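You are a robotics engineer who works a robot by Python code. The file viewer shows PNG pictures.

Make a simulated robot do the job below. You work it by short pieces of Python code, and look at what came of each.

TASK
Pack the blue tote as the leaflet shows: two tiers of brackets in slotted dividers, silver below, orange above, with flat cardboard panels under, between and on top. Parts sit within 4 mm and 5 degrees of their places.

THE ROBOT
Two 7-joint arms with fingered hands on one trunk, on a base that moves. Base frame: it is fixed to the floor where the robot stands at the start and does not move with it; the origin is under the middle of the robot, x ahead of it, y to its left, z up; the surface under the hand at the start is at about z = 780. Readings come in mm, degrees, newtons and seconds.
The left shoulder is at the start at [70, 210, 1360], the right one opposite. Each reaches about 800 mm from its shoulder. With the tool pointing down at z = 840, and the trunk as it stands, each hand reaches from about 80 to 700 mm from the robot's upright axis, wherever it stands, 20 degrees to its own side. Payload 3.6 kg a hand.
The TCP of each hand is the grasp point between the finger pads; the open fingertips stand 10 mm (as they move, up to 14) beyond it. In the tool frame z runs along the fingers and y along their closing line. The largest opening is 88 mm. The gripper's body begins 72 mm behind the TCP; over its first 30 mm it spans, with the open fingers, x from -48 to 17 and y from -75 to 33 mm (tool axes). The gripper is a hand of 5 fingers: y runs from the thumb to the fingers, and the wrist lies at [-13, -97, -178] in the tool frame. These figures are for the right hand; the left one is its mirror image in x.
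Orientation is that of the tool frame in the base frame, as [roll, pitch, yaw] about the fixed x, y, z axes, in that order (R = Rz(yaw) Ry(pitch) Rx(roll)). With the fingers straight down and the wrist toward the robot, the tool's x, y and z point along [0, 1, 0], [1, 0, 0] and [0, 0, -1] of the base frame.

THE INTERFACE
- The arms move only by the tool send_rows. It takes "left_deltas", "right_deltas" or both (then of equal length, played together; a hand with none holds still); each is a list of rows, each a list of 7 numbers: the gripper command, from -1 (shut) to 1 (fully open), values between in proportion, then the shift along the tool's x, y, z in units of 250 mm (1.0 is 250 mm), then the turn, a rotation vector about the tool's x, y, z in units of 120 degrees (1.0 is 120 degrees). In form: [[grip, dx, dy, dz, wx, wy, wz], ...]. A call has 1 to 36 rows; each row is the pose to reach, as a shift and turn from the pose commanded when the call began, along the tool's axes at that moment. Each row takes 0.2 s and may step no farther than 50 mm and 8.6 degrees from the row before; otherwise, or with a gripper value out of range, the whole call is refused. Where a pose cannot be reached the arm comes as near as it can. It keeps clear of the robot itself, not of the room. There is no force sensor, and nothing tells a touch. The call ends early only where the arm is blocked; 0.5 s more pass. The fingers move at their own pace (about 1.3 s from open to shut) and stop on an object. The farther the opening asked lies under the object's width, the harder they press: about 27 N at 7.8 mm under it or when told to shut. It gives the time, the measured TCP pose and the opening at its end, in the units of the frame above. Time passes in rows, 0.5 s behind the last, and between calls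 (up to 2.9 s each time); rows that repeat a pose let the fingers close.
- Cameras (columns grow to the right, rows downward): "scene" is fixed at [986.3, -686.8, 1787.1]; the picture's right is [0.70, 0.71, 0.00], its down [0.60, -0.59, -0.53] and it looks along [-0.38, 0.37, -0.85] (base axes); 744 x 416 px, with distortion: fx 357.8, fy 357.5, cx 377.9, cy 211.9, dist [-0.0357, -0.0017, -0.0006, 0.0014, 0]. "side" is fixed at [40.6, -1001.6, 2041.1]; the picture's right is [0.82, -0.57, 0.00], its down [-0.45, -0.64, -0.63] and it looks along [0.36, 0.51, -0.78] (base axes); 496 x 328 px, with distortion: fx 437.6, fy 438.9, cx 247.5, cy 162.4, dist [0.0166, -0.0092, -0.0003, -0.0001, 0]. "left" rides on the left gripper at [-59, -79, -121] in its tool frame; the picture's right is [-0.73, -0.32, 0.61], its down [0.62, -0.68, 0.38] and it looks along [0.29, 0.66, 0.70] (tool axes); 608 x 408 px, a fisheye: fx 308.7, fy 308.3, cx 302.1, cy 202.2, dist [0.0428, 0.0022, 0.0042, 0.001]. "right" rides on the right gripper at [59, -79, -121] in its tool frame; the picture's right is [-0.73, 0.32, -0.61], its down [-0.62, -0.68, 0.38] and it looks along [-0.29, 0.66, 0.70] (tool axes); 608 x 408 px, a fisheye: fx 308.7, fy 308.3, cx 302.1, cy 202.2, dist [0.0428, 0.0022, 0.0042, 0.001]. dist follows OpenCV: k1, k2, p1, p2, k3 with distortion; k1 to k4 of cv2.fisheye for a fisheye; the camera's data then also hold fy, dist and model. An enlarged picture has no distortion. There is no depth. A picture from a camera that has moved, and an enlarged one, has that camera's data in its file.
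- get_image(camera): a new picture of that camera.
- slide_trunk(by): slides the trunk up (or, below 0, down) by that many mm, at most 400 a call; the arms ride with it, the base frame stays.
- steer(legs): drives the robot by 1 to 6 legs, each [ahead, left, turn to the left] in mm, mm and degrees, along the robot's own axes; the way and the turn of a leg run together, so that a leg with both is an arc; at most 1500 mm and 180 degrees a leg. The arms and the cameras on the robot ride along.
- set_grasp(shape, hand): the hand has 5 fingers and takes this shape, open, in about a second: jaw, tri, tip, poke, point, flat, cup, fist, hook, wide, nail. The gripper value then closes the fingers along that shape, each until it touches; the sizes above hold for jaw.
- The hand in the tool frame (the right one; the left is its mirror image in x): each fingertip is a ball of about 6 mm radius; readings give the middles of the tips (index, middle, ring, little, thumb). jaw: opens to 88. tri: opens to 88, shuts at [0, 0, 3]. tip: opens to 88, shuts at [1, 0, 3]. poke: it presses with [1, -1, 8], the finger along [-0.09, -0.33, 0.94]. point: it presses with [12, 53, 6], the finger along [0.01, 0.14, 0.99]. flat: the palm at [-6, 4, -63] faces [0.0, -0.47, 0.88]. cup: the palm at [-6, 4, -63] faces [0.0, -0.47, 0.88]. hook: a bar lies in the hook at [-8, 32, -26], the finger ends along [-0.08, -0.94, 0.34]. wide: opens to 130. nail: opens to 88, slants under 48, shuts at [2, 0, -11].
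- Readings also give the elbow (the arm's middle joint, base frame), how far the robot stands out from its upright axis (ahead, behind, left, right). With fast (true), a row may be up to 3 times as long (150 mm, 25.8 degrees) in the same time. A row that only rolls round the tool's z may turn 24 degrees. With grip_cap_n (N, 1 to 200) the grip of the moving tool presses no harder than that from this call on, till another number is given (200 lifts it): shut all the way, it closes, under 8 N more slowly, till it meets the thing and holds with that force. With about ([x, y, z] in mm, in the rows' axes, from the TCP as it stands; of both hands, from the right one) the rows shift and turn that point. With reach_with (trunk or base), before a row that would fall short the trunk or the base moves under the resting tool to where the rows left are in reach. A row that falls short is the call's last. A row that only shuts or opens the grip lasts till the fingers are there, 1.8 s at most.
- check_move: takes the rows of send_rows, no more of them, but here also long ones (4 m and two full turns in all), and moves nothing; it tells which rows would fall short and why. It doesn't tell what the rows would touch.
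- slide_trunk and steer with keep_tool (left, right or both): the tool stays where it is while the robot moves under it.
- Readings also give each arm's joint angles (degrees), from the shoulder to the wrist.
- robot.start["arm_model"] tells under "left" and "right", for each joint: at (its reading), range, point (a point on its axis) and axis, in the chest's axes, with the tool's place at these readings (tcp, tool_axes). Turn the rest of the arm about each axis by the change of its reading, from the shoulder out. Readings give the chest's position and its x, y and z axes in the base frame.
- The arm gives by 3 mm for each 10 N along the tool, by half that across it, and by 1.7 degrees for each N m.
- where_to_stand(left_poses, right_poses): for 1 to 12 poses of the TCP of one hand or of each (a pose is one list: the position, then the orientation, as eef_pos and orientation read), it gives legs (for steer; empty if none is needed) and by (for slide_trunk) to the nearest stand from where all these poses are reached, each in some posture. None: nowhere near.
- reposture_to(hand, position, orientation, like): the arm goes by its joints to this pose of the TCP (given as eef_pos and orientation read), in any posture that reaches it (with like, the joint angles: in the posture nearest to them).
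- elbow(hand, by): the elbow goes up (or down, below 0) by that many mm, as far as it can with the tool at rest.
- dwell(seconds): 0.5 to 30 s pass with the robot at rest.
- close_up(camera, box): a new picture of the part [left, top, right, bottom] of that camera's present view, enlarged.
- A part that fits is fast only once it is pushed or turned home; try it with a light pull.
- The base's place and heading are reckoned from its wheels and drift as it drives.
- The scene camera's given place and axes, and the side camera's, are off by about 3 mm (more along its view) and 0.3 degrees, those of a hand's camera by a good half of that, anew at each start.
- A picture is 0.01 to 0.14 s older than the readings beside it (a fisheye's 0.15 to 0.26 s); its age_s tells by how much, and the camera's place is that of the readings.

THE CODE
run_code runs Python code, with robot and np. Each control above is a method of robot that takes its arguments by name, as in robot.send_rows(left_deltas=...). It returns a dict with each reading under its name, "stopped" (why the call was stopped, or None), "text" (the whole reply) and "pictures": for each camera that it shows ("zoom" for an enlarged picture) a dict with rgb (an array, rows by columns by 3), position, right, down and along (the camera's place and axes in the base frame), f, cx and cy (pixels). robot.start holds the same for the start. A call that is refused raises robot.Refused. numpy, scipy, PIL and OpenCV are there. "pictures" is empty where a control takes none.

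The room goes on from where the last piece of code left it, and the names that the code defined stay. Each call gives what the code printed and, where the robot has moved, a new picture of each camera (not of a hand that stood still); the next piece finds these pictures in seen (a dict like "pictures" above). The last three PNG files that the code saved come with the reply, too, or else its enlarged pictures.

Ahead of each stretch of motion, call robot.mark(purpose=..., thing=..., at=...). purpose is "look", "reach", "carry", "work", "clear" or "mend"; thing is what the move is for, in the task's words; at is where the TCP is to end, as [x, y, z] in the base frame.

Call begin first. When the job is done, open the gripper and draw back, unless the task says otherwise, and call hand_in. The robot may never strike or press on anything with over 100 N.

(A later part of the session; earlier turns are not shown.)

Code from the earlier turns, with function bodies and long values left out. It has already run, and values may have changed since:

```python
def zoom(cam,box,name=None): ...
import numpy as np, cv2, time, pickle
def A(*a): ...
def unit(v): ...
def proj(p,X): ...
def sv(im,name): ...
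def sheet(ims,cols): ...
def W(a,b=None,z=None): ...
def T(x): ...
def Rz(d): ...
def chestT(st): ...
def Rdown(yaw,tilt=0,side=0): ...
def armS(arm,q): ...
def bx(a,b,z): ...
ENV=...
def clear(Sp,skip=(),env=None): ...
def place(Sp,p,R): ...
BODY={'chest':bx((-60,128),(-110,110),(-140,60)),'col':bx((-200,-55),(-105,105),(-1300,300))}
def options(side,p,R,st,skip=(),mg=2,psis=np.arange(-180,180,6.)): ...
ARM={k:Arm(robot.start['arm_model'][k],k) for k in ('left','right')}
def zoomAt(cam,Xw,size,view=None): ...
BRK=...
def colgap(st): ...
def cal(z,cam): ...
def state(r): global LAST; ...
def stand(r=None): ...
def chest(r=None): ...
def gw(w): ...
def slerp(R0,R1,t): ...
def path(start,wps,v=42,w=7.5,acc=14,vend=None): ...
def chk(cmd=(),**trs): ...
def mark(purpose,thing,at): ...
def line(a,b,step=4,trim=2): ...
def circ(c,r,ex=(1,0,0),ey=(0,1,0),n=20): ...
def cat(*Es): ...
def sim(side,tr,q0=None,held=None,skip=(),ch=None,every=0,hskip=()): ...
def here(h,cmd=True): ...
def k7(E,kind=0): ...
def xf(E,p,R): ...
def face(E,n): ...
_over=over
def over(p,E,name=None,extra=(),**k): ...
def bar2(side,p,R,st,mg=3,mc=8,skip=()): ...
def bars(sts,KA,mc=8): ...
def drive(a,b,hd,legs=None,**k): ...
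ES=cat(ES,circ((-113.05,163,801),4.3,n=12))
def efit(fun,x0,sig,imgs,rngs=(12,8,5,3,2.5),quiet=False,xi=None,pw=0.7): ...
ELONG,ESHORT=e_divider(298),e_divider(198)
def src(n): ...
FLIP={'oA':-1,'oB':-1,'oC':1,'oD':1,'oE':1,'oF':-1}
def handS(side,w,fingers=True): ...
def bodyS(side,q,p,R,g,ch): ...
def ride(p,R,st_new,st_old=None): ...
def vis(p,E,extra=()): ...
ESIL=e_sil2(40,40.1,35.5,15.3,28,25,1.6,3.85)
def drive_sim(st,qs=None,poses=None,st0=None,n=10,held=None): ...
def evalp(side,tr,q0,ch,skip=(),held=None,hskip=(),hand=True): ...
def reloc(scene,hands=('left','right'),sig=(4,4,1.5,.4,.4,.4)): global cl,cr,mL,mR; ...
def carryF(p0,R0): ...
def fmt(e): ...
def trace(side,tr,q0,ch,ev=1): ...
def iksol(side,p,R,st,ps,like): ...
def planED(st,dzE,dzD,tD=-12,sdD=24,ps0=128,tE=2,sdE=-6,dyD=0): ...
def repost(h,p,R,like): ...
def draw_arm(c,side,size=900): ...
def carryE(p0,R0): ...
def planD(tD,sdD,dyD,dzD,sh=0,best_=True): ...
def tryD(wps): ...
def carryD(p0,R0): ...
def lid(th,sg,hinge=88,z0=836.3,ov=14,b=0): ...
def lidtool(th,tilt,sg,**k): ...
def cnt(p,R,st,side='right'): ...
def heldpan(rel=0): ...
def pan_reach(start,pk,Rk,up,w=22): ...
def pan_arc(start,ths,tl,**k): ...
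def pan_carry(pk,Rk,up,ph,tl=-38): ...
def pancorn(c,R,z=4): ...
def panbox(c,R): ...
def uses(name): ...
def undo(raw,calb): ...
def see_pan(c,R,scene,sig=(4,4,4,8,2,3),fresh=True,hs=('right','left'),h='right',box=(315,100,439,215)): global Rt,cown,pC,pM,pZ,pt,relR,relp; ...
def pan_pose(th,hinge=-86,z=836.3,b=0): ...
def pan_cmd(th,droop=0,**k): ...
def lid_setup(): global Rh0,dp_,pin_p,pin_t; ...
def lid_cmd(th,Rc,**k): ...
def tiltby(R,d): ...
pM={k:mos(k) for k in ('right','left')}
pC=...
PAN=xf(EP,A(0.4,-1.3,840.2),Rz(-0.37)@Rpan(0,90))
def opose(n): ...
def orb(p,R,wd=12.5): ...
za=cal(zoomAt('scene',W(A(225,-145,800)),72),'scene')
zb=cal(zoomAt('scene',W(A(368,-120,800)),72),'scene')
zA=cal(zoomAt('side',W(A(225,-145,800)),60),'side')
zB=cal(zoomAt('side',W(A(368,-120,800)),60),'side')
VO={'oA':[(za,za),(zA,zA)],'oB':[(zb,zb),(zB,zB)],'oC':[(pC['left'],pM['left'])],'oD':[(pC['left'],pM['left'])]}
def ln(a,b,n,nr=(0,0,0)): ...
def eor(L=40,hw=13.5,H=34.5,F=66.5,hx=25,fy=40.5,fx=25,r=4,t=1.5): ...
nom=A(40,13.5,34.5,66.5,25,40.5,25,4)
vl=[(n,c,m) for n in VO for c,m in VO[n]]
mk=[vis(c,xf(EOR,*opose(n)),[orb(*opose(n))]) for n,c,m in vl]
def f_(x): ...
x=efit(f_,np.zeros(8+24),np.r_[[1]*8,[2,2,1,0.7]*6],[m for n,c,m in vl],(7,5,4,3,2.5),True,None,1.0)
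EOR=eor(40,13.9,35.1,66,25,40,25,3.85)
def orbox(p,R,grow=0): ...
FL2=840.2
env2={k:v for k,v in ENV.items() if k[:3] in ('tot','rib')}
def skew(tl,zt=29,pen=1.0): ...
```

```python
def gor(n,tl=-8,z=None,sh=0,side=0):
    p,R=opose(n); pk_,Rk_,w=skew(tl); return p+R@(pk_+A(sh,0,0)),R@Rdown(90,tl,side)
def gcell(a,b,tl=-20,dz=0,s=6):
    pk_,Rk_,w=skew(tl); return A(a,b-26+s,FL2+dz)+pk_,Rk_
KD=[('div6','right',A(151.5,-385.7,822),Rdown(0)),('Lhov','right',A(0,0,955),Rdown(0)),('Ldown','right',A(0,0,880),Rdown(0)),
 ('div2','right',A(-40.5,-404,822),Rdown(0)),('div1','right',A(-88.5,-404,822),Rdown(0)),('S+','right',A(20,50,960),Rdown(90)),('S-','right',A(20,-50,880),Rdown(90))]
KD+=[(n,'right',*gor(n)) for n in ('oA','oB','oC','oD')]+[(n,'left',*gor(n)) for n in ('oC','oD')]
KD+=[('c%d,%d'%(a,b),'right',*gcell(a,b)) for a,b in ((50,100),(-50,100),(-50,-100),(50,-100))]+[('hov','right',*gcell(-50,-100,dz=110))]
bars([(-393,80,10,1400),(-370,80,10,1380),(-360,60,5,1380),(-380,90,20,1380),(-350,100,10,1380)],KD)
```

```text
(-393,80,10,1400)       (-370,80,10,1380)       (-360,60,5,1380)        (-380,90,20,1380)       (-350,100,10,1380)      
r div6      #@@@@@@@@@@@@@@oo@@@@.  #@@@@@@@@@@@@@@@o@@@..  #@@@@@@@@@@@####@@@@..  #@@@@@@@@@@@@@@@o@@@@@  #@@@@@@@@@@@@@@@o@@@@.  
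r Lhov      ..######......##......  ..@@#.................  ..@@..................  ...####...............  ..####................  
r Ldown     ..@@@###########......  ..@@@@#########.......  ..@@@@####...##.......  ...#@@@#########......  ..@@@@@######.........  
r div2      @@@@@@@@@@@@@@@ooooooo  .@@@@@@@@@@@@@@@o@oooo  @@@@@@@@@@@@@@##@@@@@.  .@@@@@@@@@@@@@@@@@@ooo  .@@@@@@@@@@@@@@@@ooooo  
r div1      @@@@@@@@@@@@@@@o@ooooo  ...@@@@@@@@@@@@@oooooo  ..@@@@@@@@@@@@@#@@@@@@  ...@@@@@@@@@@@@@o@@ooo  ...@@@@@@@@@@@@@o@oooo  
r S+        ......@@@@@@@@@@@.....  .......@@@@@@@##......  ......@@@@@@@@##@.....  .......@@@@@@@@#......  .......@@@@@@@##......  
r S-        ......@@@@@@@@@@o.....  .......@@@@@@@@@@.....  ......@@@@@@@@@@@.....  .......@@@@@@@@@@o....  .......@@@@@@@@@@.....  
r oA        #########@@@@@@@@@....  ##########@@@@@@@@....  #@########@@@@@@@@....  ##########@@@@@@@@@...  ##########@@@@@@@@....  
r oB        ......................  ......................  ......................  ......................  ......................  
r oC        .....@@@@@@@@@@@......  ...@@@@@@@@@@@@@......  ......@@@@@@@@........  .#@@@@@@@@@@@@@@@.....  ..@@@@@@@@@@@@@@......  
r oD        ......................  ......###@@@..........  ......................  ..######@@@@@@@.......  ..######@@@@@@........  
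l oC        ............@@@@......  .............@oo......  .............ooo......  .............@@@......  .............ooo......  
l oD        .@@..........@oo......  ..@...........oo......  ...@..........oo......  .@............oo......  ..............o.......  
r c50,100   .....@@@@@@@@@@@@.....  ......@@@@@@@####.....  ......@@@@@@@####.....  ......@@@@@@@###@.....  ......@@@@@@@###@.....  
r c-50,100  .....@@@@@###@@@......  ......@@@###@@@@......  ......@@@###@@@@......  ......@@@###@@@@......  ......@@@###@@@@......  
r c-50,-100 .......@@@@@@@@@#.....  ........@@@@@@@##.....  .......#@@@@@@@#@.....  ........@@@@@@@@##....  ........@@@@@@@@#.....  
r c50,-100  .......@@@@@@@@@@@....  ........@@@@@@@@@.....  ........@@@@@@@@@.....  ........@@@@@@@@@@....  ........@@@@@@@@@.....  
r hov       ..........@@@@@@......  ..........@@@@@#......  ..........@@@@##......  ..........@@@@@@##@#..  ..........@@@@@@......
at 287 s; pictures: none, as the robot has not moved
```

```python
q0=A(*LAST['right_joint angles']); ql=A(*LAST['left_joint angles'])
pg6=A(151.5,-385.7,822); Rg=Rdown(0)
def long_paths(s):
    t1=path(s,[dict(p=A(pg6[0]-25,-300,935),R=slerp(s[1],Rg,0.9),r=70,g=gw(22)),dict(p=pg6+A(0,0,45),R=Rg,r=25),dict(p=pg6,v=14)])
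    t2=path((pg6,Rg,-1),[dict(p=pg6+A(0,0,30),v=14,r=15),dict(p=pg6+A(-10,30,140),r=80),dict(p=A(0,-40,965),r=30),dict(p=A(0,0,952))],acc=10)
    t3=path((A(0,0,952),Rg,-1),[dict(p=A(0,0,880))],v=14)
    return t1,t2,t3
for st in [(-393,80,10),(-390,90,18),(-410,90,15),(-420,100,20),(-400,110,15),(-400,120,5),(-430,80,10),(-410,120,20)]:
    st=(*st,1405); ch=chestT(st); p,R,g=here('right',True); p,R=ride(p,R,st); q=q0; print(st,p.round(0))
    for t in long_paths((p,R,g)): e=evalp('right',t,q,ch,('div6',)); q=e['q']; print('   ',len(t),fmt(e))
```

```text
(-393, 80, 10, 1405) [ 19.  73. 982.]
    16 arm=(128.5, 'div2') self=168.8 hand=(31.5, 'table') short=0.1 mg=5 jump=20 psi=120 q=[33, 40, -75, 11, -13, 23, 98]
    17 arm=(137.1, 'div2') self=145.9 hand=(40.8, 'table') short=0.1 mg=1 jump=22 psi=108 q=[71, 37, -131, 120, 9, -77, 127]
    6 arm=(98.7, 'toteN') self=155.2 hand=(89.5, 'table') short=0.0 mg=5 jump=3 psi=110 q=[62, 31, -132, 106, 4, -71, 132]
(-390, 90, 18, 1405) [ 19. 141. 982.]
    18 arm=(129.2, 'div2') self=168.9 hand=(31.5, 'table') short=0.0 mg=1 jump=62 psi=75 q=[13, 44, -13, 21, -67, 26, 110]
    17 arm=(138.8, 'div2') self=142.8 hand=(40.8, 'table') short=0.1 mg=1 jump=55 psi=103 q=[59, 52, -121, 125, 1, -80, 123]
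    6 arm=(98.3, 'toteN') self=150.5 hand=(89.5, 'table') short=0.0 mg=2 jump=3 psi=106 q=[51, 45, -122, 110, -3, -73, 128]
(-410, 90, 15, 1405) [  1. 119. 982.]
    17 arm=(130.8, 'div2') self=169.0 hand=(31.5, 'table') short=9.7 mg=3 jump=24 psi=126 q=[30, 46, -79, 15, 0, 21, 95]
    17 arm=(137.7, 'div2') self=156.9 hand=(40.8, 'table') short=4.1 mg=5 jump=19 psi=102 q=[61, 49, -120, 121, 5, -76, 119]
    6 arm=(97.9, 'toteN') self=164.7 hand=(89.5, 'table') short=0.0 mg=6 jump=3 psi=105 q=[54, 43, -121, 107, 0, -69, 125]
(-420, 100, 20, 1405) [-13. 165. 982.]
    19 arm=(133.1, 'div2') self=168.8 hand=(31.5, 'table') short=16.6 mg=0 jump=43 psi=91 q=[20, 46, -31, 12, -44, 25, 102]
    17 arm=(139.9, 'div2') self=166.3 hand=(40.8, 'table') short=11.0 mg=7 jump=78 psi=116 q=[70, 53, -132, 123, 4, -74, 129]
    6 arm=(99.2, 'toteN') self=173.2 hand=(89.5, 'table') short=0.0 mg=8 jump=3 psi=120 q=[61, 45, -132, 108, 0, -69, 135]
(-400, 110, 15, 1405) [ 11. 139. 982.]
    18 arm=(132.1, 'div2') self=168.8 hand=(31.5, 'table') short=14.2 mg=2 jump=30 psi=135 q=[29, 48, -87, 16, 12, 22, 89]
    17 arm=(138.9, 'div2') self=154.3 hand=(40.8, 'table') short=8.6 mg=6 jump=23 psi=94 q=[46, 57, -103, 124, 0, -75, 110]
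    6 arm=(97.0, 'toteN') self=162.1 hand=(89.5, 'table') short=0.0 mg=7 jump=3 psi=96 q=[40, 50, -105, 109, -6, -68, 115]
(-400, 120, 5, 1405) [ 10.  77. 982.]
    16 arm=(139.9, 'div2') self=168.7 hand=(31.5, 'table') short=20.5 mg=6 jump=25 psi=159 q=[44, 38, -127, 12, 36, 25, 91]
    17 arm=(143.1, 'div2') self=160.1 hand=(40.8, 'table') short=20.5 mg=9 jump=31 psi=96 q=[57, 46, -113, 119, 5, -72, 108]
    6 arm=(96.8, 'toteN') self=167.9 hand=(89.5, 'table') short=0.0 mg=10 jump=3 psi=97 q=[51, 40, -114, 104, -2, -65, 113]
(-430, 80, 10, 1405) [-18.  73. 982.]
    17 arm=(133.0, 'div2') self=168.5 hand=(31.5, 'table') short=20.2 mg=6 jump=21 psi=156 q=[44, 40, -125, 17, 41, 18, 87]
    17 arm=(139.9, 'div2') self=170.8 hand=(40.8, 'table') short=15.1 mg=6 jump=18 psi=86 q=[48, 46, -99, 115, 6, -75, 102]
    6 arm=(96.4, 'toteN') self=179.9 hand=(89.5, 'table') short=0.0 mg=8 jump=3 psi=87 q=[42, 40, -101, 101, 0, -66, 106]
(-410, 120, 20, 1405) [ -3. 185. 982.]
    19 arm=(134.6, 'div2') self=169.0 hand=(31.5, 'table') short=20.0 mg=0 jump=50 psi=127 q=[20, 51, -67, 17, 0, 22, 91]
    17 arm=(141.3, 'div2') self=161.1 hand=(40.8, 'table') short=16.6 mg=7 jump=48 psi=62 q=[-15, 49, -32, 125, -7, -70, 75]
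    6 arm=(96.2, 'toteN') self=168.7 hand=(89.5, 'table') short=0.0 mg=12 jump=3 psi=59 q=[-14, 42, -36, 110, -14, -60, 78]
at 287 s; pictures: none, as the robot has not moved
```

```python
KL=[(n,h,*gor(n)) for n in ('oC','oD','oE','oF') for h in ('left','right')]+[('oA','right',*gor('oA')),('oB','right',*gor('oB'))]
KC=[('c%d,%d'%(a,b),h,*gcell(a,b,dz=dz)) for h in ('left','right') for a,b,dz in ((50,100,0),(-50,100,0),(-50,100,110),(-50,-100,0),(50,-100,0))]
sts=[(-180,121,-31),(-230,135,-15),(-280,135,0),(-260,135,25),(-200,135,45)]
print([round(colgap((*s,0))) for s in sts])
bars([(*s,1270) for s in sts],KL); bars([(*s,1400) for s in sts],KL+KC)
```

```text
[23, 101, 168, 114, 19]
            (-180,121,-31,1270)     (-230,135,-15,1270)     (-280,135,0,1270)       (-260,135,25,1270)      (-200,135,45,1270)      
l oC        ......................  ..............@.......  ...............@......  ...............@......  ......................  
r oC        ....@@@@@@............  .....@@@@####@........  .....@@@@####@@@@.....  .....@@###@@@@@#......  .##############.......  
l oD        ......................  ......................  ......................  ......................  ......................  
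r oD        ...###................  ..#####@@.............  ..#####@@@@@@.........  .....######@@@@@......  .###.......##@@.......  
l oE        ..................@@..  ......................  ...............@o.....  ...............@@.....  ...............@@.....  
r oE        ......................  ......................  ......................  ...@@@@@@@@@@@@@@.....  ....@@@@@@####@@@.....  
l oF        ......@@@@@@@@....@@@.  ....@@@@@@@......@....  ###@@@@@@@@@@@@@@o....  ......................  ......................  
r oF        ......................  ......................  ......................  ......................  @@@........@@@@@@.....  
r oA        .#..#####@@@@@@@@.....  .#...####@@@@@@@@.....  .#...####@@@@@@@@.....  ......######@####.....  ...#.....@@@.........@  
r oB        ......................  ......................  ......................  ......................  ......................  
            (-180,121,-31,1400)     (-230,135,-15,1400)     (-280,135,0,1400)       (-260,135,25,1400)      (-200,135,45,1400)      
l oC        ...........@@.........  .............@@.......  .............@@.......  .............o........  ......................  
r oC        ..@@@@................  .#@@@@@@@@@@@.........  .#@@@@@@@@@@###.......  .##@@@@@##@@@##.......  .##############.......  
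l oD        ......................  ......................  @.....................  @@....................  @@....................  
r oD        ...#..................  ..####................  .######@@@@...........  .#############........  .@###########.........  
l oE        ..@@@@#.....#@@@ooo@@.  @@@..........@@oooo...  @@..........@@@@@@....  ......................  ......................  
r oE        ......................  ......................  ......................  ......................  .#@@@@@@@@@@@@@@@.....  
l oF        ##@@@@@@@@@@@@@@@o@@@@  ##@@@@@@@@@@@@@@ooo@..  ......................  ......................  ......................  
r oF        ......................  ......................  ......................  ......................  ......................  
r oA        .##########@@@@@......  ############@@@@@.....  ############@@@@@@....  ####################..  ###@@...#@########@@@@  
r oB        ......................  ......................  ......................  ......................  ......................  
l c50,100   ............@@........  ............@@@.......  ............ooo@......  ......................  ......................  
l c-50,100  ...........@@.........  ............@@........  ............@@@.......  ......................  ......................  
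l c-50,100  ............@@@.......  .............@@@......  .............@@.......  ......................  ......................  
l c-50,-100 ......................  ......................  ......................  ......................  ......................  
l c50,-100  ............@@@.......  ......................  ......................  ......................  ......................  
r c50,100   .....@@@@@@@###.......  .....@@@@@@@###@......  .....@@@@@@@###@......  ....@@@@@@###@@#......  ......@@@##########...  
r c-50,100  ....#@@@@###@.........  ....#@@@@##@@@........  ....#@@@@##@@@@.......  ..#############.......  #####.................  
r c-50,100  .........##@@@@.......  .........##@@@@@......  .........##@@@@@......  ......................  ......................  
r c-50,-100 .......@@@@@@@@@......  .......@@@@@@@@@#.....  ........@@@@@@@@##....  ..........@@@@@@.@@##@  ......................  
r c50,-100  ........@@@@@@@@......  ........@@@@@@@@@.....  ........@@@@@@@@@.....  .........@@@@@@@@@##..  ............@.........
at 287 s; pictures: none, as the robot has not moved
```

```python
relp0=A(20.6,-1,-9.5)
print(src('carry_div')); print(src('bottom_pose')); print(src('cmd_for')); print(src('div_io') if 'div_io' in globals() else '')
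for st in [(-393,60,10),(-400,50,8),(-410,40,8),(-400,60,3),(-420,30,10),(-385,70,3)]:
    st=(*st,1405); ch=chestT(st); p,R,g=here('right',True); p,R=ride(p,R,st); q=q0; print(st,p.round(0))
    for t in long_paths((p,R,g)): e=evalp('right',t,q,ch,('div6',)); q=e['q']; print('   ',len(t),fmt(e))
    print('   oA',bar2('right',*gor('oA'),st))
```

```text
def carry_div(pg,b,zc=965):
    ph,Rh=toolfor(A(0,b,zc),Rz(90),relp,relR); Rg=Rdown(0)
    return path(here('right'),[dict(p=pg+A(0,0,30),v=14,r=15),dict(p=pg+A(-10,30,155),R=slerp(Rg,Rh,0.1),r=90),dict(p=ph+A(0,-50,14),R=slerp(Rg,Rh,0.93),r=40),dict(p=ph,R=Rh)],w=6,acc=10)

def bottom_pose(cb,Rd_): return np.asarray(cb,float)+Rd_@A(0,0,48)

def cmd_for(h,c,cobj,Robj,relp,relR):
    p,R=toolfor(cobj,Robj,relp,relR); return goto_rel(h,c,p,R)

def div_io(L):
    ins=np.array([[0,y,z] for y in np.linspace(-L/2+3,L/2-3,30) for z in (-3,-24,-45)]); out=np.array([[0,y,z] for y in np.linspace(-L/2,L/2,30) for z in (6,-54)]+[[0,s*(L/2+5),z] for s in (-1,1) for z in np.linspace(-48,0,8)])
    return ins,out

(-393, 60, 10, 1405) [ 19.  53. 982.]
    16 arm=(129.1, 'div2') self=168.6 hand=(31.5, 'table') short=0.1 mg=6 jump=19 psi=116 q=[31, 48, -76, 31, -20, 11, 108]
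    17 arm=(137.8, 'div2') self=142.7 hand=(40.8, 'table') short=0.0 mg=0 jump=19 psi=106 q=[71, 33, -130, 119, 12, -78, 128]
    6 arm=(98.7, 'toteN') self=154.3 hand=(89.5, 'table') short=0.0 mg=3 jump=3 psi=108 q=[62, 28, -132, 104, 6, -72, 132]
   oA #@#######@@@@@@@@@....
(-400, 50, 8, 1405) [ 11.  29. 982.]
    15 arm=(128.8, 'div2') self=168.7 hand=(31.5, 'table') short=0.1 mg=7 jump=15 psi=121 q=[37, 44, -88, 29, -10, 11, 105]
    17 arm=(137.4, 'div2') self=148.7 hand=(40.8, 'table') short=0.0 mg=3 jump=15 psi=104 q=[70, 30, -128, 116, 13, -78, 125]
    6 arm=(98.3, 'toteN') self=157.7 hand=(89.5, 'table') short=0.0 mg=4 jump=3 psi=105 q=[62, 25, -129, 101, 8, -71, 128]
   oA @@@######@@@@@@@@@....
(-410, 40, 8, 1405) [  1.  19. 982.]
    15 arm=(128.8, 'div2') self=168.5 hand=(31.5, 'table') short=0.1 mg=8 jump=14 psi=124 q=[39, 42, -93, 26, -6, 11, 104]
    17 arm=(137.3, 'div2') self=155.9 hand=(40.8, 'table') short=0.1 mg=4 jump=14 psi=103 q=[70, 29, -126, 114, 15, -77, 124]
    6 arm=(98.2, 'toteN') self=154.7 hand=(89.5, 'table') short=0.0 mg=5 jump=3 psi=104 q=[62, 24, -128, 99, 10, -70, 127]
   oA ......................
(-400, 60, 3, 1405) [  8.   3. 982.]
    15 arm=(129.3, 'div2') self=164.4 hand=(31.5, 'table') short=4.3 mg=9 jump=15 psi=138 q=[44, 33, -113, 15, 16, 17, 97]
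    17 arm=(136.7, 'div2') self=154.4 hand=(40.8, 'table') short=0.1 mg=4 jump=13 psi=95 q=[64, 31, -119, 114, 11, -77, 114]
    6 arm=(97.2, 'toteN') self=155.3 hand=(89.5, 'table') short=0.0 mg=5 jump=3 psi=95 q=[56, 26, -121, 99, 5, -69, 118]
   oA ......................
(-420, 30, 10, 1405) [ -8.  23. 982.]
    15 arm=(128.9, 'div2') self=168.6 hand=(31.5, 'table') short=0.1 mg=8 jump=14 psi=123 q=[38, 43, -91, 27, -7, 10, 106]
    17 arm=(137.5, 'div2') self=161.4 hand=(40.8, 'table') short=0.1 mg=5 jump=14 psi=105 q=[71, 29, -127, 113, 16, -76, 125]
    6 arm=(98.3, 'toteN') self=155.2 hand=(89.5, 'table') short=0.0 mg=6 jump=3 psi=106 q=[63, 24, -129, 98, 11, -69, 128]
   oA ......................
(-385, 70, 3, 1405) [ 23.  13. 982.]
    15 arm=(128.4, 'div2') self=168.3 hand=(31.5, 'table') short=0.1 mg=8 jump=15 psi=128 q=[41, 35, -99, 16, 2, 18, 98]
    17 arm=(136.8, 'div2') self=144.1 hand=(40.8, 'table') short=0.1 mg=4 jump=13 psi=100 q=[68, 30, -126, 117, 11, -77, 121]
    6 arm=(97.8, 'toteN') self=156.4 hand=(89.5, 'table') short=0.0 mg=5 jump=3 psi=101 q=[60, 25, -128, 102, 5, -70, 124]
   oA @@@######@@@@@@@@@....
at 287 s; pictures: none, as the robot has not moved
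```

```python
drive_sim((-400,50,8,1405)); mark('reach','long divider, second tier',pg6)
r=drive(-398,50,8)
SC3=cat(ES,PAN); cs=reloc(SC3)
```

```text
drive left arm (-3.4, 'fence') hand (104.9, 'toteL') ends [-133.  300. 1000.] [-62.   5.  -0.]
  drive right arm (196.0, 'leaf') hand (62.9, 'toteF') ends [ 11.  29. 982.] [-14. -30.  -3.]
sync left [-131.8  302.2  999.4] [-61.61   5.11   0.27] read-cmd [-0.3  2.5 -0.3]
sync right [ 11.6  31.5 980.5] [-14.09 -29.39  -3.04] read-cmd [-0.7  1.9 -0. ]
[[-62.0, 118.0, -10.0]] None [-398.    53.6    8.  1405.3]
cam [ 0.93 -1.62  2.17 -0.   -0.19 -0.01] scores [283, 283, 282, 282, 282] of 430
cam [ 2.36 -0.16  2.3  -0.09 -0.07 -0.26] scores [429, 429, 429, 429, 429] of 526
L [ 1.78  0.42 -0.01 -0.28 -0.05 -0.17] R [-1.54 -0.39  0.35  0.21  0.07  0.09] dz 0.63 stand [  16.32  426.31 -136.85] sd [0.6 0.5 0.7] [0.6 0.4 0.8] 0.9
    left 6 [-0.24  0.72 -1.13  0.    0.22  0.02]
    right 6 [ 0.47  0.99 -0.54  0.29 -0.3   0.37]
    left 7 [-0.88 -0.75 -0.42 -0.08  0.12 -0.07]
    right 7 [ 0.01  0.06 -1.1   0.14  0.07  0.13]
left true-cmd [ 0.   0.2 -0.9] [-0.04 -0.15 -0.04]
right true-cmd [-0.2 -0.4 -1. ] [-0.01  0.19  0.06]
[-396.8   50.3    8.2 1405.3]
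at 289 s; pictures: scene, right, left, side, 0.png
```

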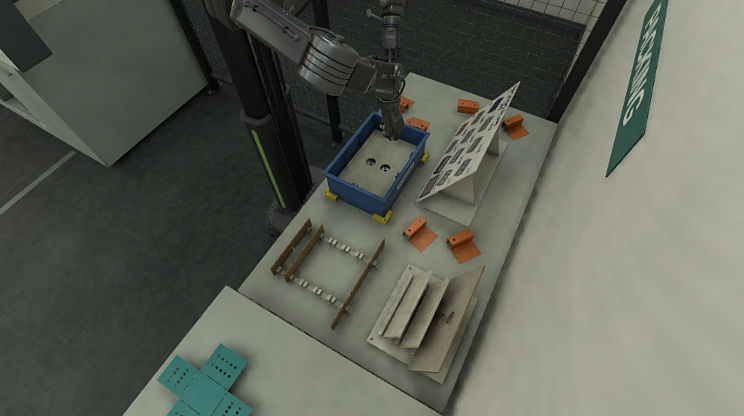

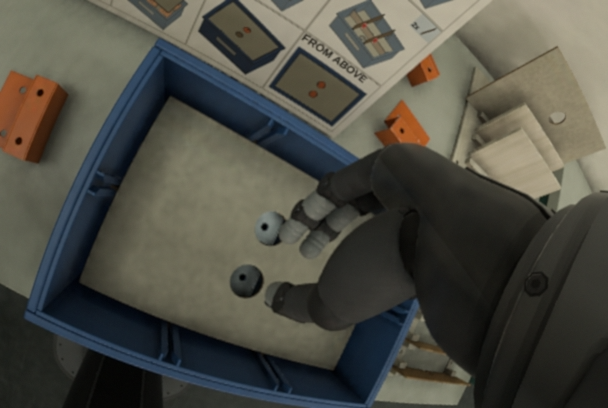

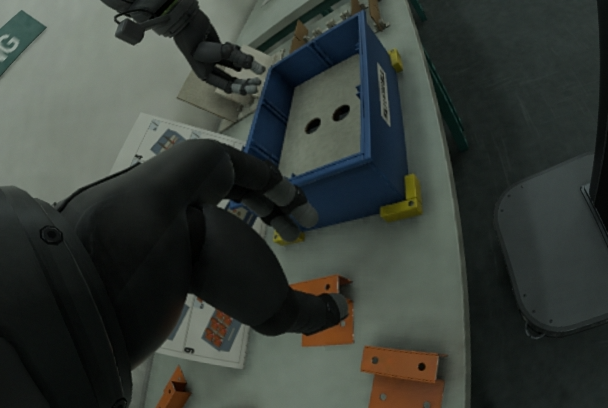

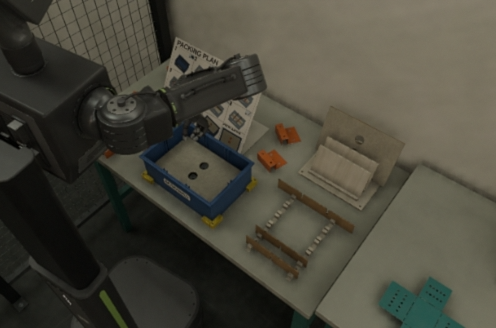

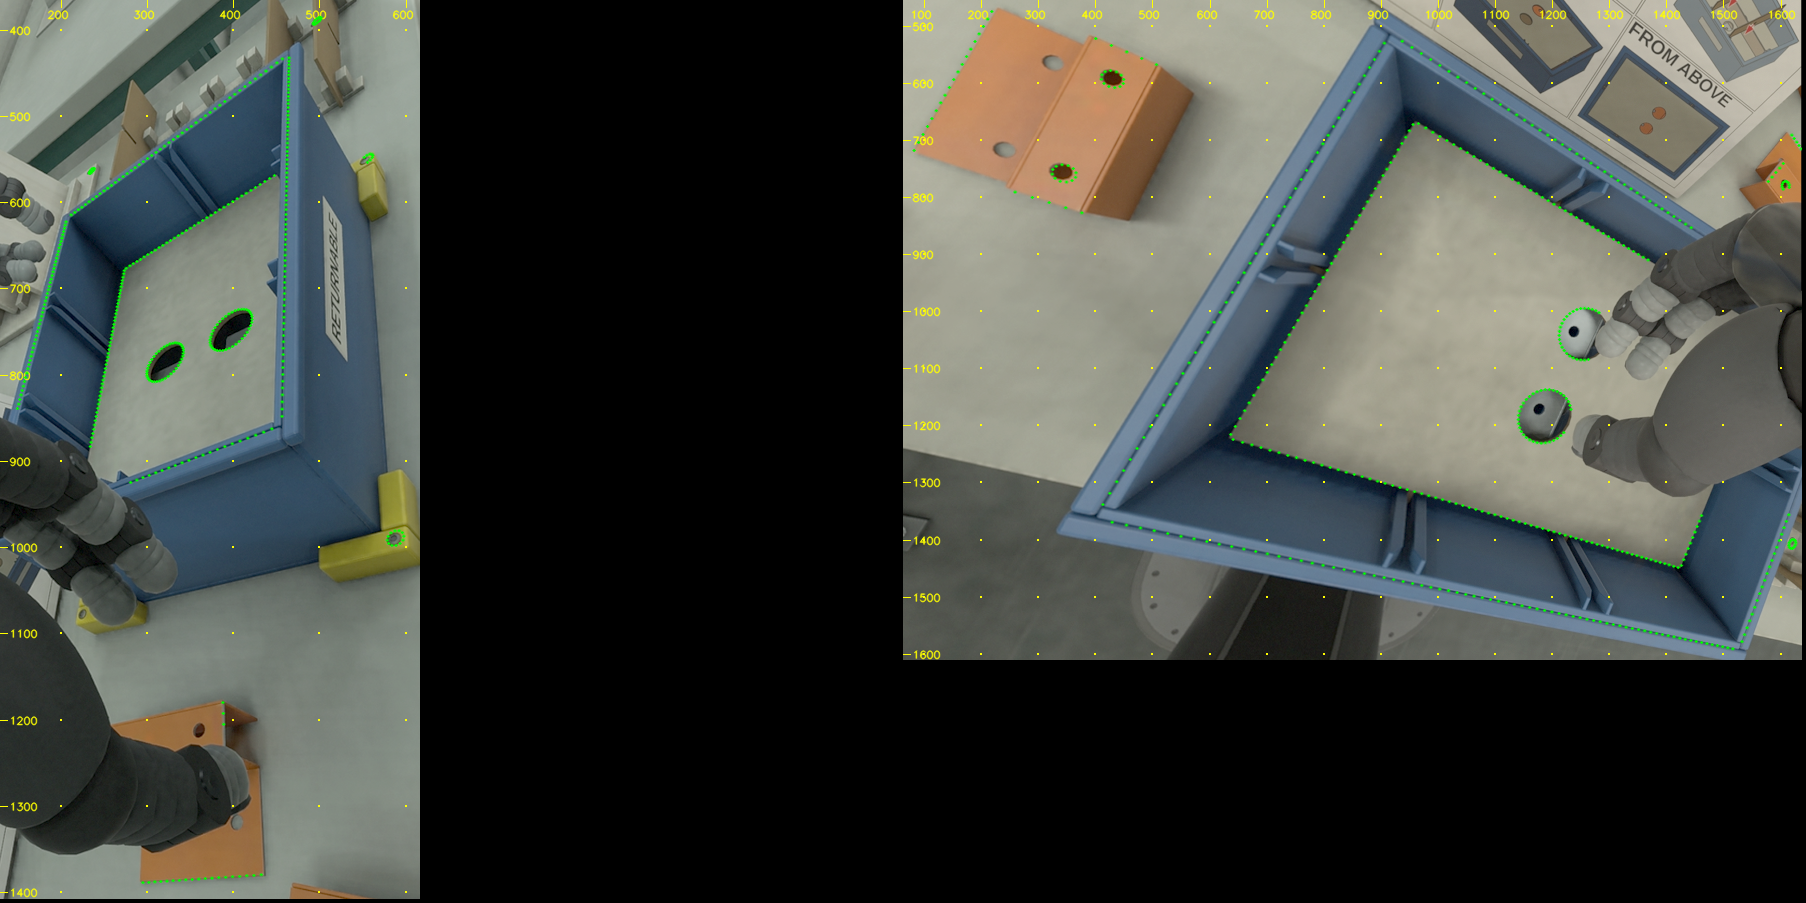

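```python
print(ENV['fence'],ENV['post']); ql=A(*LAST['left_joint angles']); Sa=place(armS(ARM['left'],ql),*chest()); i=np.argmax(Sa[:,1]+Sa[:,3]); print(Sa[i].round(0),clear(Sa)); print([k for k in LAST if 'elbow' in k or 'out' in k]); print(T(A(*LAST['left_elbow'])).round(0)); print(LAST['text'])
a=robot.get_image(camera='side')['pictures']['side']['rgb']; b=robot.get_image(camera='scene')['pictures']['scene']['rgb']
sv(sheet([cv2.resize((255*(a/255.)**0.6).astype(np.uint8),None,fx=1.8,fy=1.8),cv2.resize((255*(b/255.)**0.6).astype(np.uint8),None,fx=1.4,fy=1.4)],2),'0.png')
```

```text
(array([-490.,  644., 1000.]), array([1010.,   16., 1000.]), None) (array([ 477.5,  637.5, 1000. ]), array([  32.5,   32.5, 1000. ]), None)
[-353.  592. 1309.   42.] (-5.6, 'fence')
['left_elbow', 'right_elbow', 'stands out']
[-361.  566. 1325.]
t: 288.7
left_eef_pos: [215.3, 116.0, 999.4]
left_orientation: [174.8, -0.1, 44.9]
left_width: 39.8
left_shape: tri
left_fingertips: [[-6.3, 25.8, 2.9], [6.5, 26.1, 2.9], [21.5, -6.4, -46.5], [30.6, -7.1, -52.2], [-0.1, -27.4, 3.4]]
left_joint angles: [17.1, 78.9, -65.3, 125.4, 76.3, -21.9, -37.1]
left_elbow: [-79.6, 304.7, 1325.8]
right_eef_pos: [429.2, -103.7, 980.8]
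right_orientation: [-150.6, 2.8, 93.8]
right_width: 20.4
right_shape: tri
right_fingertips: [[6.8, 16.0, 4.3], [-7.1, 16.8, 3.2], [-20.8, -5.2, -46.7], [-31.5, -7.6, -51.6], [0.4, -17.2, 2.5]]
right_joint angles: [84.9, 23.7, -126.6, 103.4, 66.4, -59.1, 111.2]
right_elbow: [487.4, -336.0, 1360.7]
trunk travel left (down, up): [-941.0, -1.0]
robot x, y, heading: [31.4, -200.1, 24.5]
stands out: [465.0, 267.0, 579.0, 381.0]
chest position: [34.4, -196.3, 1405.3]
chest axes: [[0.9098, 0.4151, -0.0015], [-0.4151, 0.9098, -0.0025], [0.0003, 0.0029, 1.0]]
at 289 s; pictures: none, as the robot has not moved
```

```python
cS=cal(robot.get_image(camera='scene')['pictures']['scene'],'scene') if 0 else None
z=cal(zoom('scene',[220,0,580,200]),'scene'); z2=cal(zoom('side',[0,0,240,200]),'side')
Ef=cat(line((-900,628,0),(500,628,0),step=25),line((-900,628,200),(500,628,200),step=25),line((-900,570,780),(500,570,780),step=25))
def dots(z,X):
    im=cv2.resize((255*(z['rgb']/255.)**0.55).astype(np.uint8),None,fx=1.6,fy=1.6)
    for u,v in proj(z,X): 
        if np.isfinite(u) and abs(u)<5e3 and abs(v)<5e3: cv2.circle(im,(int(u*1.6),int(v*1.6)),2,(0,255,0),-1)
    return im
sv(dots(z,Ef[:,:3]),'0.png'); sv(dots(z2,np.vstack([Ef[:,:3],Sa[:,:3]])),'1.png')
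```

```text
at 289 s; pictures: 0.png, 1.png
```

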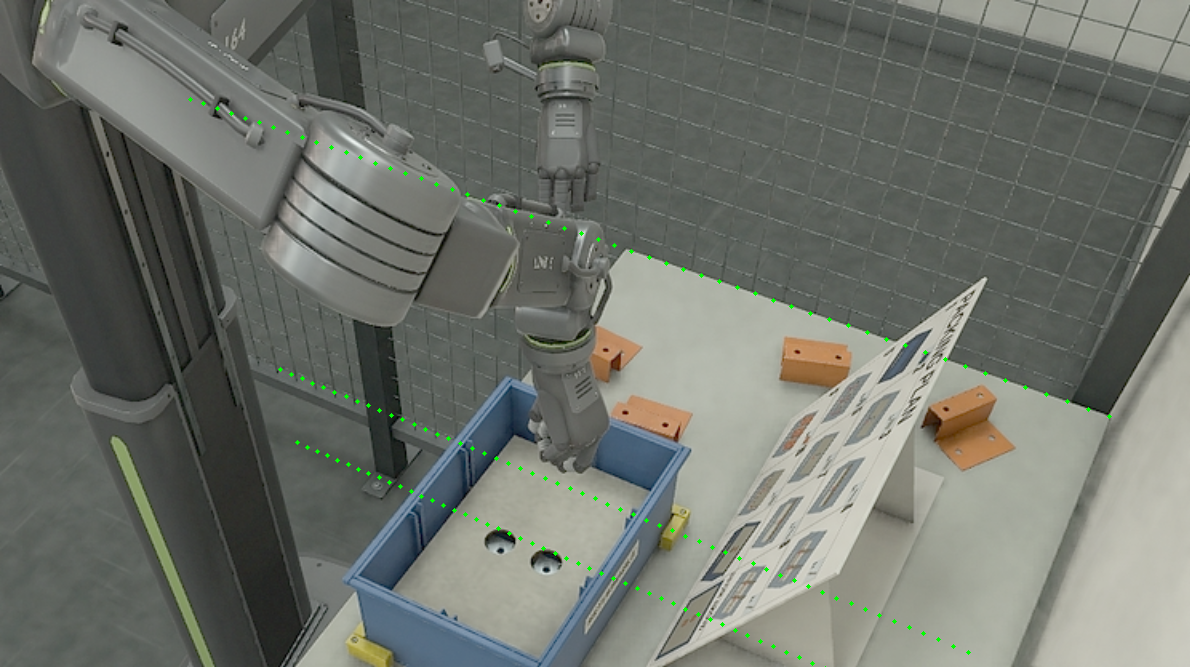

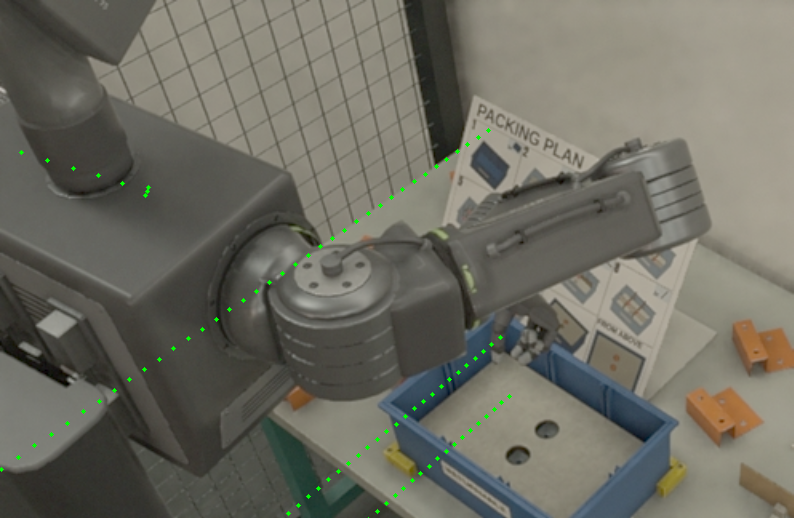

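```python
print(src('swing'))
st=stand(); 
for prf,yw,tl in ((A(300,230,1060),-50,15),(A(300,250,1070),-40,20),(A(290,225,1040),-55,10)):
    p=A(st[0],st[1],0)+Rz(st[2])@prf; R=Rdown(st[2]+yw,tl); print(p.round(0),bar2('left',p,R,st))
    for ps in (30,50,70):
        q=iksol('left',p,R,st,ps,ql)
        if q is None: continue
        out=[]
        for s in (st,(-230,135,35,1400),(-230,135,35,1270),(-311,-51,18,1400)):
            pp,RR=ride(p,R,s); out.append((clear(place(armS(ARM['left'],q),*chestT(s))),clear(place(handS('left',40),pp,RR))[0]))
        print('  ',ps,q.round(0),clear(armS(ARM['left'],q)[6:],env=BODY),out)
```

```text
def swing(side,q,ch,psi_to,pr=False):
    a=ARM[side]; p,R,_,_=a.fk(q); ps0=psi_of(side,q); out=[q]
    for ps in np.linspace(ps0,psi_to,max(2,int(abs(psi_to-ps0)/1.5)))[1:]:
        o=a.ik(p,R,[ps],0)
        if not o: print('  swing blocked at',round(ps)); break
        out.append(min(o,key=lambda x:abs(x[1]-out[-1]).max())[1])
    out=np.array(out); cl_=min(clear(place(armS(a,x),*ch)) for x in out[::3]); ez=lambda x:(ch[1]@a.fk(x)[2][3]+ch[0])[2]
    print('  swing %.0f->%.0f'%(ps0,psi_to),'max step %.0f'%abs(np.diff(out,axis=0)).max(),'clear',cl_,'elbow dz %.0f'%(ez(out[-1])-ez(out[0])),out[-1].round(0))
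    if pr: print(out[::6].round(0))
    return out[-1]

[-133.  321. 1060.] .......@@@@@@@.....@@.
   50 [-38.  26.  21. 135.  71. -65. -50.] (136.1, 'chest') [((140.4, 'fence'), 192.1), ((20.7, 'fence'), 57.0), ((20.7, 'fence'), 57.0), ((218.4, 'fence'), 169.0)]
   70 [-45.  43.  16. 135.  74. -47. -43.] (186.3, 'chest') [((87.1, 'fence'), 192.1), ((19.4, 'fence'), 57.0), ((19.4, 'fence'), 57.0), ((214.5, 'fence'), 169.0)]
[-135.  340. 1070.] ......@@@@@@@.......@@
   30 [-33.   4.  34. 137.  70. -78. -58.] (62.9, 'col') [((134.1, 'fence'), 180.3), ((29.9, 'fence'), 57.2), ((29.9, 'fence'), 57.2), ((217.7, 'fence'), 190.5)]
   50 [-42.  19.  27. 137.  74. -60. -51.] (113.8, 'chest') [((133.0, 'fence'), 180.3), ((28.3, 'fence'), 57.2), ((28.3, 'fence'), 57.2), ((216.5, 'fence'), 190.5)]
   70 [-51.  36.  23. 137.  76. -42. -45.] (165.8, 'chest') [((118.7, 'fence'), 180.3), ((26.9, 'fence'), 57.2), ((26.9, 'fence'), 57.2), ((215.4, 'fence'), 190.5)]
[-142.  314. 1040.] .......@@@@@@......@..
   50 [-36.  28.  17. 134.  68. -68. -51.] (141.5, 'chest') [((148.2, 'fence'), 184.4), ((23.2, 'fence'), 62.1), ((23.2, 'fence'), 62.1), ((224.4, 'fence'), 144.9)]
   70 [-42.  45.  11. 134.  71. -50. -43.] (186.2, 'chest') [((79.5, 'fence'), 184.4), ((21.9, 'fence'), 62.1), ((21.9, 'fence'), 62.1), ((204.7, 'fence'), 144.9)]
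at 289 s; pictures: none, as the robot has not moved
```

```python
KM=[(n,'right',*gor(n)) for n in ('oC','oD','oE')]+[('oD up','right',gor('oD')[0]+A(30,-40,160),gor('oD')[1])]
KC=[('c%d,%d,%d'%(a,b,dz),'right',*gcell(a,b,dz=dz)) for a,b,dz in ((50,100,0),(50,100,90),(-50,100,0),(-50,100,90),(50,0,90),(-50,0,0),(-50,0,90))]
bars([(-260,135,25,1400),(-280,120,25,1400),(-300,110,22,1400),(-320,110,20,1400),(-250,130,35,1400)],KM+KC)
bars([(-260,135,25,1320),(-280,120,25,1300),(-300,110,22,1250),(-320,110,20,1220),(-250,130,35,1350)],KM[2:3])
KF=[('oE','right',*gor('oE')),('oF','right',*gor('oF')),('oF0','right',*gor('oF',0)),('oF up','right',gor('oF')[0]+A(0,0,60),gor('oF')[1])]
bars([(-205,135,45,1270),(-210,135,55,1270),(-205,135,45,1230),(-205,120,50,1230)],KF); print([colgap((a,0,h,0)) for a,h in ((-205,45),(-210,55),(-205,50))])
bars([(-205,135,45,1400),(-210,135,55,1400),(-311,-51,18,1400)],KF[:1]+KC+[('c50,-100,90','right',*gcell(50,-100,dz=90)),('c-50,-100,90','right',*gcell(-50,-100,dz=90))])
```

```text
(-260,135,25,1400)      (-280,120,25,1400)      (-300,110,22,1400)      (-320,110,20,1400)      (-250,130,35,1400)      
r oC        .##@@@@@##@@@##.......  ##@@@@@@@##@@@##......  ##@@@@@@@###@@@#......  .#@@@@@@@@@##@@@......  ..#@@@@##@######......  
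r oD        .#############........  ##############........  ############@@........  #########@@@@@........  .#############........  
r oE        ......................  ......................  ......................  ......................  ......................  
r oD up     ......####@@@@@@......  ......###@@@@@@@......  .....##@@@@@@@@@@.....  .....##@@@@@@@@@@.....  .#.....#########......  
r c50,100,0 ....@@@@@@###@@#......  .....@@@@@###@@@......  .....@@@@@@##@@@......  .....@@@@@@###@@@.....  ....@@@@@@###@###.....  
r c50,100,90........@@##@@@@......  ........@@###@@@......  .........@###@@@......  .........@####@@......  ........@@##@@@#......  
r c-50,100,0..#############.......  ..#############.......  ..####@@##@@###.......  ...##@@@@##@@@##......  .#############........  
r c-50,100,90......########........  .......##@@####.......  ........##@@@@@.......  ........###@@@@.......  ......................  
r c50,0,90  .........@@@@@##@.....  .........@@@@@##......  .........@@@@###......  .........@@@@@##......  .........@@@@@...#....  
r c-50,0,0  .......@@@@@@@######..  ......@@@@@@@#####....  ....@@@@@@@@#####.....  .....@@@@@@@##@##.....  ............@@@@######  
r c-50,0,90 ........@@@@@@####....  ........@@@@@####.....  ........@@@@##@#......  ........@@@@##@@......  ......................  
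            (-260,135,25,1320)      (-280,120,25,1300)      (-300,110,22,1250)      (-320,110,20,1220)      (-250,130,35,1350)      
r oE        ......................  ......................  ......................  ......................  ..@@@@@@@@@@@@@@@.....  
            (-205,135,45,1270)      (-210,135,55,1270)      (-205,135,45,1230)      (-205,120,50,1230)      
r oE        ....@@@@@@####@@@.....  .....@@@@.###@@@@.....  .......@....##@@@.....  .......@....#@@@@.....  
r oF        @@@@......@@@@@@@.....  .............@@@@@....  ..............@@@@....  ..............@@@@....  
r oF0       @@@@@@####@@@@@@@.....  @..............@@@....  ...............@@.....  ...............@@@....  
r oF up     ..............@@@@....  ...............@@.....  ...............@@@....  ...............@@@....  
[np.float64(23.786796564403573), np.float64(5.779390036294586), np.float64(12.158120031835551)]
            (-205,135,45,1400)      (-210,135,55,1400)      (-311,-51,18,1400)      
r oE        .#@@@@@@@@@@@@@@@.....  ##@@@@@@@@@@@###@.....  ......................  
r c50,100,0 ......@@@@#########...  ..........@@@@#######@  .####@@@@###@@@@......  
r c50,100,90......................  ......................  ........###@@@@@@.....  
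r c-50,100,0#####.................  @.....................  .########@@@@@@@......  
r c-50,100,90......................  ......................  ........@@@@@@@@@.....  
r c50,0,90  ......................  ......................  ........@###@@@@......  
r c-50,0,0  ......................  ......................  ..####@###@@@@@.......  
r c-50,0,90 ......................  ......................  ........#@@@@@@@......  
r c50,-100,90......................  ......................  .........@@###@@......  
r c-50,-100,90......................  ......................  ........@###@@@.......
at 289 s; pictures: none, as the robot has not moved
```

```python
L1s=(-248,133,36,1390); L2s=(-205,135,45,1270); Ps=(-311,-51,18,1400); st=stand()
others=[]
for s,(p,R) in [(L1s,gor('oD')),(L1s,(gor('oD')[0]+A(10,-10,150),gor('oD')[1])),(L1s,(A(40,400,950),gor('oE')[1])),(L1s,(A(0,260,970),gor('oC')[1])),(L2s,(A(150,450,900),Rdown(20)))]:
    o=options('right',p,R,s,(),mg=2,psis=[80.,100.,120.]); 
    for x in o[:1]: others.append((s,bodyS('right',x[1],p,R,0,chestT(s))))
print(len(others))
def parkq(x):
    prf=x[:3]; p=A(st[0],st[1],0)+Rz(st[2])@prf; R=Rdown(st[2]+x[3],x[4]); q=iksol('left',p,R,st,x[5],ql)
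    if q is None: return -99,None
    lim=ARM['left'].lim; mg=np.minimum(q-lim[:,0],lim[:,1]-q).min()
    if mg<0: return -99,None
    v=[clear(armS(ARM['left'],q)[6:],env=BODY)[0]+20,mg*10]
    for s in (st,L1s,L2s,Ps):
        pp,RR=ride(p,R,s); v+=[clear(place(armS(ARM['left'],q),*chestT(s)))[0],clear(place(handS('left',40),pp,RR))[0]]
    for s,B in others:
        pp,RR=ride(p,R,s); a=bodyS('left',q,pp,RR,0,chestT(s)); v.append((np.linalg.norm(a[:,None,:3]-B[None,:,:3],axis=2)-a[:,None,3]-B[None,:,3]).min())
    return min(min(v),85)-0.12*abs(q-ql).max()-0.02*abs(q-ql).sum(),(p,R,q,np.round(v))
from scipy.optimize import differential_evolution
r=differential_evolution(lambda x:-parkq(x)[0],[(120,380),(120,380),(950,1200),(-70,20),(0,50),(10,100)],popsize=7,maxiter=25,seed=0,polish=False,tol=0); s,(pPark,RPark,qPark,v)=parkq(r.x); print(r.x.round(0),s,pPark.round(0),qPark.round(0),ql.round(0),v)
```

```text
5
[ 318.  188. 1047.  -33.   35.   77.] 73.15152783962526 [-109.  281. 1047.] [-48.  43.  -2. 132.  72.  -6. -47.] [ 17.  79. -65. 125.  76. -22. -37.] [183. 124.  96. 176.  90. 109.  98.  93. 225. 135. 124.  86.  97. 170. 136.]
at 289 s; pictures: none, as the robot has not moved
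```

```python
r=differential_evolution(lambda x:-parkq(x)[0],[(200,380),(120,300),(950,1150),(-70,-40),(0,18),(10,100)],popsize=7,maxiter=25,seed=0,polish=False,tol=0); s2,(p2,R2,q2,v)=parkq(r.x); print(r.x.round(0),s2,p2.round(0),q2.round(0),v)
def jsim(side,q0,q1,n=12,w=40):
    c,Rc=chest()
    for t in np.linspace(0,1,n):
        q=q0+(q1-q0)*t; P_,R_,_,_=ARM[side].fk(q); p,R=c+Rc@P_,Rc@R_; print('  %.2f'%t,p.round(0),clear(place(armS(ARM[side],q),c,Rc)),clear(place(handS(side,w),p,R)),clear(armS(ARM[side],q)[6:],env=BODY))
jsim('left',ql,q2,9); print(); jsim('left',ql,qPark,9)
```

```text
[ 217.  224. 1002.  -47.   14.   74.] 69.32758306070279 [-214.  303. 1002.] [-57.  21.  18. 134.  73. -49. -65.] [144.  85. 168. 174.  89. 119. 107.  85. 261. 111. 107.  85. 177. 197. 231.]
  0.00 [-134.  302.  999.] (-5.6, 'fence') (144.7, 'toteN') (200.4, 'chest')
  0.12 [-131.  253. 1005.] (5.8, 'fence') (118.2, 'toteL') (178.3, 'chest')
  0.25 [-129.  216. 1015.] (20.6, 'fence') (114.7, 'toteN') (161.1, 'chest')
  0.38 [-127.  193. 1025.] (39.7, 'fence') (119.2, 'toteL') (149.5, 'chest')
  0.50 [-126.  187. 1031.] (62.8, 'fence') (121.5, 'toteL') (143.8, 'chest')
  0.62 [-130.  198. 1032.] (89.7, 'fence') (126.3, 'toteN') (144.2, 'chest')
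  0.75 [-144.  223. 1025.] (119.9, 'fence') (131.9, 'toteN') (150.6, 'chest')
  0.88 [-171.  260. 1013.] (153.2, 'fence') (140.8, 'toteN') (144.2, 'chest')
  1.00 [-217.  304. 1000.] (166.8, 'fence') (175.1, 'toteN') (124.0, 'chest')

  0.00 [-134.  302.  999.] (-5.6, 'fence') (144.7, 'toteN') (200.4, 'chest')
  0.12 [-127.  266. 1006.] (1.7, 'fence') (125.6, 'toteN') (185.3, 'chest')
  0.25 [-120.  236. 1015.] (9.8, 'fence') (121.4, 'toteL') (172.4, 'chest')
  0.38 [-113.  216. 1025.] (19.8, 'fence') (127.2, 'toteN') (162.3, 'chest')
  0.50 [-107.  207. 1035.] (31.6, 'fence') (128.2, 'toteL') (155.3, 'chest')
  0.62 [-101.  209. 1043.] (45.0, 'fence') (133.9, 'toteL') (151.6, 'chest')
  0.75 [ -99.  223. 1048.] (60.1, 'fence') (142.6, 'toteL') (151.5, 'chest')
  0.88 [-101.  248. 1048.] (76.6, 'fence') (155.4, 'toteL') (155.2, 'chest')
  1.00 [-111.  282. 1046.] (94.5, 'fence') (175.5, 'toteL') (162.8, 'chest')
at 289 s; pictures: none, as the robot has not moved
```

```python
mark('clear','idle left arm, away from the fence',p2)
r=repost('left',p2,R2,q2)
Sa=place(armS(ARM['left'],A(*LAST['left_joint angles'])),*chest()); print(clear(Sa),LAST['stands out'])
```

```text
sync left [-214.1  303.2 1002.5] [-38.37  13.59   0.  ] read-cmd [-0.4 -0.2  1.1]
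sync right [ 12.8  29.1 980.2] [-13.95 -29.39  -3.04] read-cmd [ 0.1 -0.7  0.1]
t 291.1 stopped None stand [-396.8   50.3    8.2 1405.5]
  left [-214.5  303.  1003.6] [-38.3  13.6   0. ] w 39.8 q [-58.  22.  19. 134.  73. -48. -66.] psi 74
(167.6, 'fence') [466.0, 267.0, 400.0, 383.0]
at 291 s; pictures: scene, left, side
```

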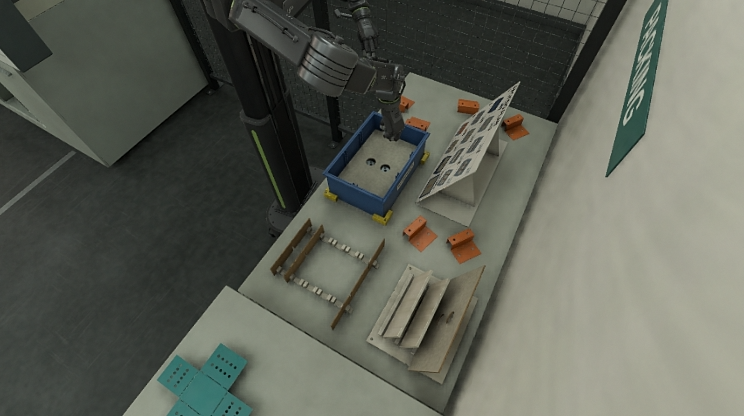

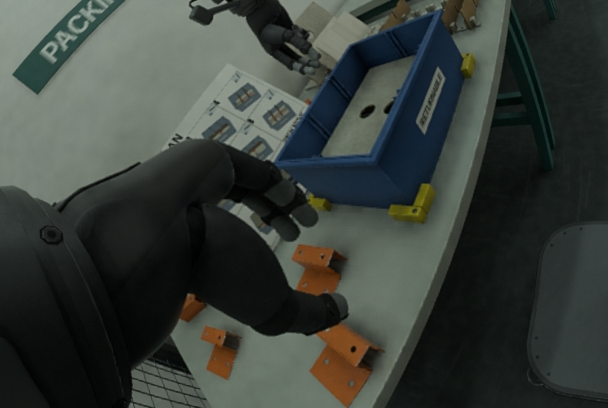

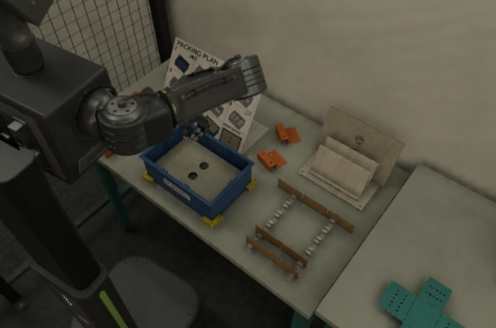

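```python
z=cal(zoom('scene',[255,205,400,335]),'scene'); 
Es=cat(xf(ELONG,A(150,-385.2,830.3),np.eye(3)),xf(ESHORT,A(-42,-385.2,830.3),np.eye(3)),xf(ESHORT,A(-90,-385.2,830.3),np.eye(3)))
sv(over(z,Es,w=1100,mg=30,gamma=0.6),'0.png')
pg6=A(151.5,-382.5,821.5); s=here('right')
t1=path(s,[dict(p=A(pg6[0]-25,-310,925),R=slerp(s[1],Rg,0.92),r=70,g=gw(22)),dict(p=pg6+A(0,0,45),R=Rg,r=25),dict(p=pg6,v=14)])
sim('right',t1,skip=('div6',),every=2); x=chk(right=t1); print(ENV['div6'])
```

```text
right 15 rows arm (128.6, 'div2')@14 self (168.7, 'chest')@0 hand (31.0, 'table')@14 held - short 0.1 psi [114, 119, 124, 129, 133, 135, 126, 119] end [ 36.  46. -85.  32. -15.   9. 108.]
    0 [ 17.  16. 978.] ((239.9, 'rib1'), (168.7, 'chest'), (84.9, 'toteF'), (999, '')) [  85.   25. -128.  104.   65.  -58.  110.]
    2 [ 38. -46. 968.] ((228.8, 'rib2'), (184.6, 'chest'), (64.2, 'rib2'), (999, '')) [  86.   34. -132.  106.   54.  -54.  109.]
    4 [  64. -124.  955.] ((197.7, 'ribR'), (202.3, 'chest'), (42.9, 'toteR'), (999, '')) [  87.   45. -137.  106.   42.  -47.  106.]
    6 [  90. -201.  943.] ((182.5, 'toteR'), (216.3, 'chest'), (41.6, 'toteF'), (999, '')) [  86.   54. -140.  101.   29.  -38.  104.]
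    8 [ 116. -278.  930.] ((192.6, 'toteR'), (225.7, 'chest'), (107.3, 'toteR'), (999, '')) [  81.   61. -138.   91.   16.  -25.  105.]
    10 [ 140. -348.  894.] ((195.2, 'div2'), (224.9, 'chest'), (103.2, 'table'), (999, '')) [  63.   61. -123.   71.   -1.  -11.  113.]
    12 [ 151. -382.  846.] ((151.5, 'div2'), (208.4, 'chest'), (55.7, 'table'), (999, '')) [ 42.  53. -96.  46. -14.   3. 114.]
    14 [ 152. -382.  822.] ((128.6, 'div2'), (191.4, 'chest'), (31.0, 'table'), (999, '')) [ 36.  46. -85.  32. -15.   9. 108.]
check(15 rows): every row is in reach
(array([ 150., -385.,  806.]), array([  1.5, 149. ,  24. ]), None)
at 291 s; pictures: scene, side, 0.png
```

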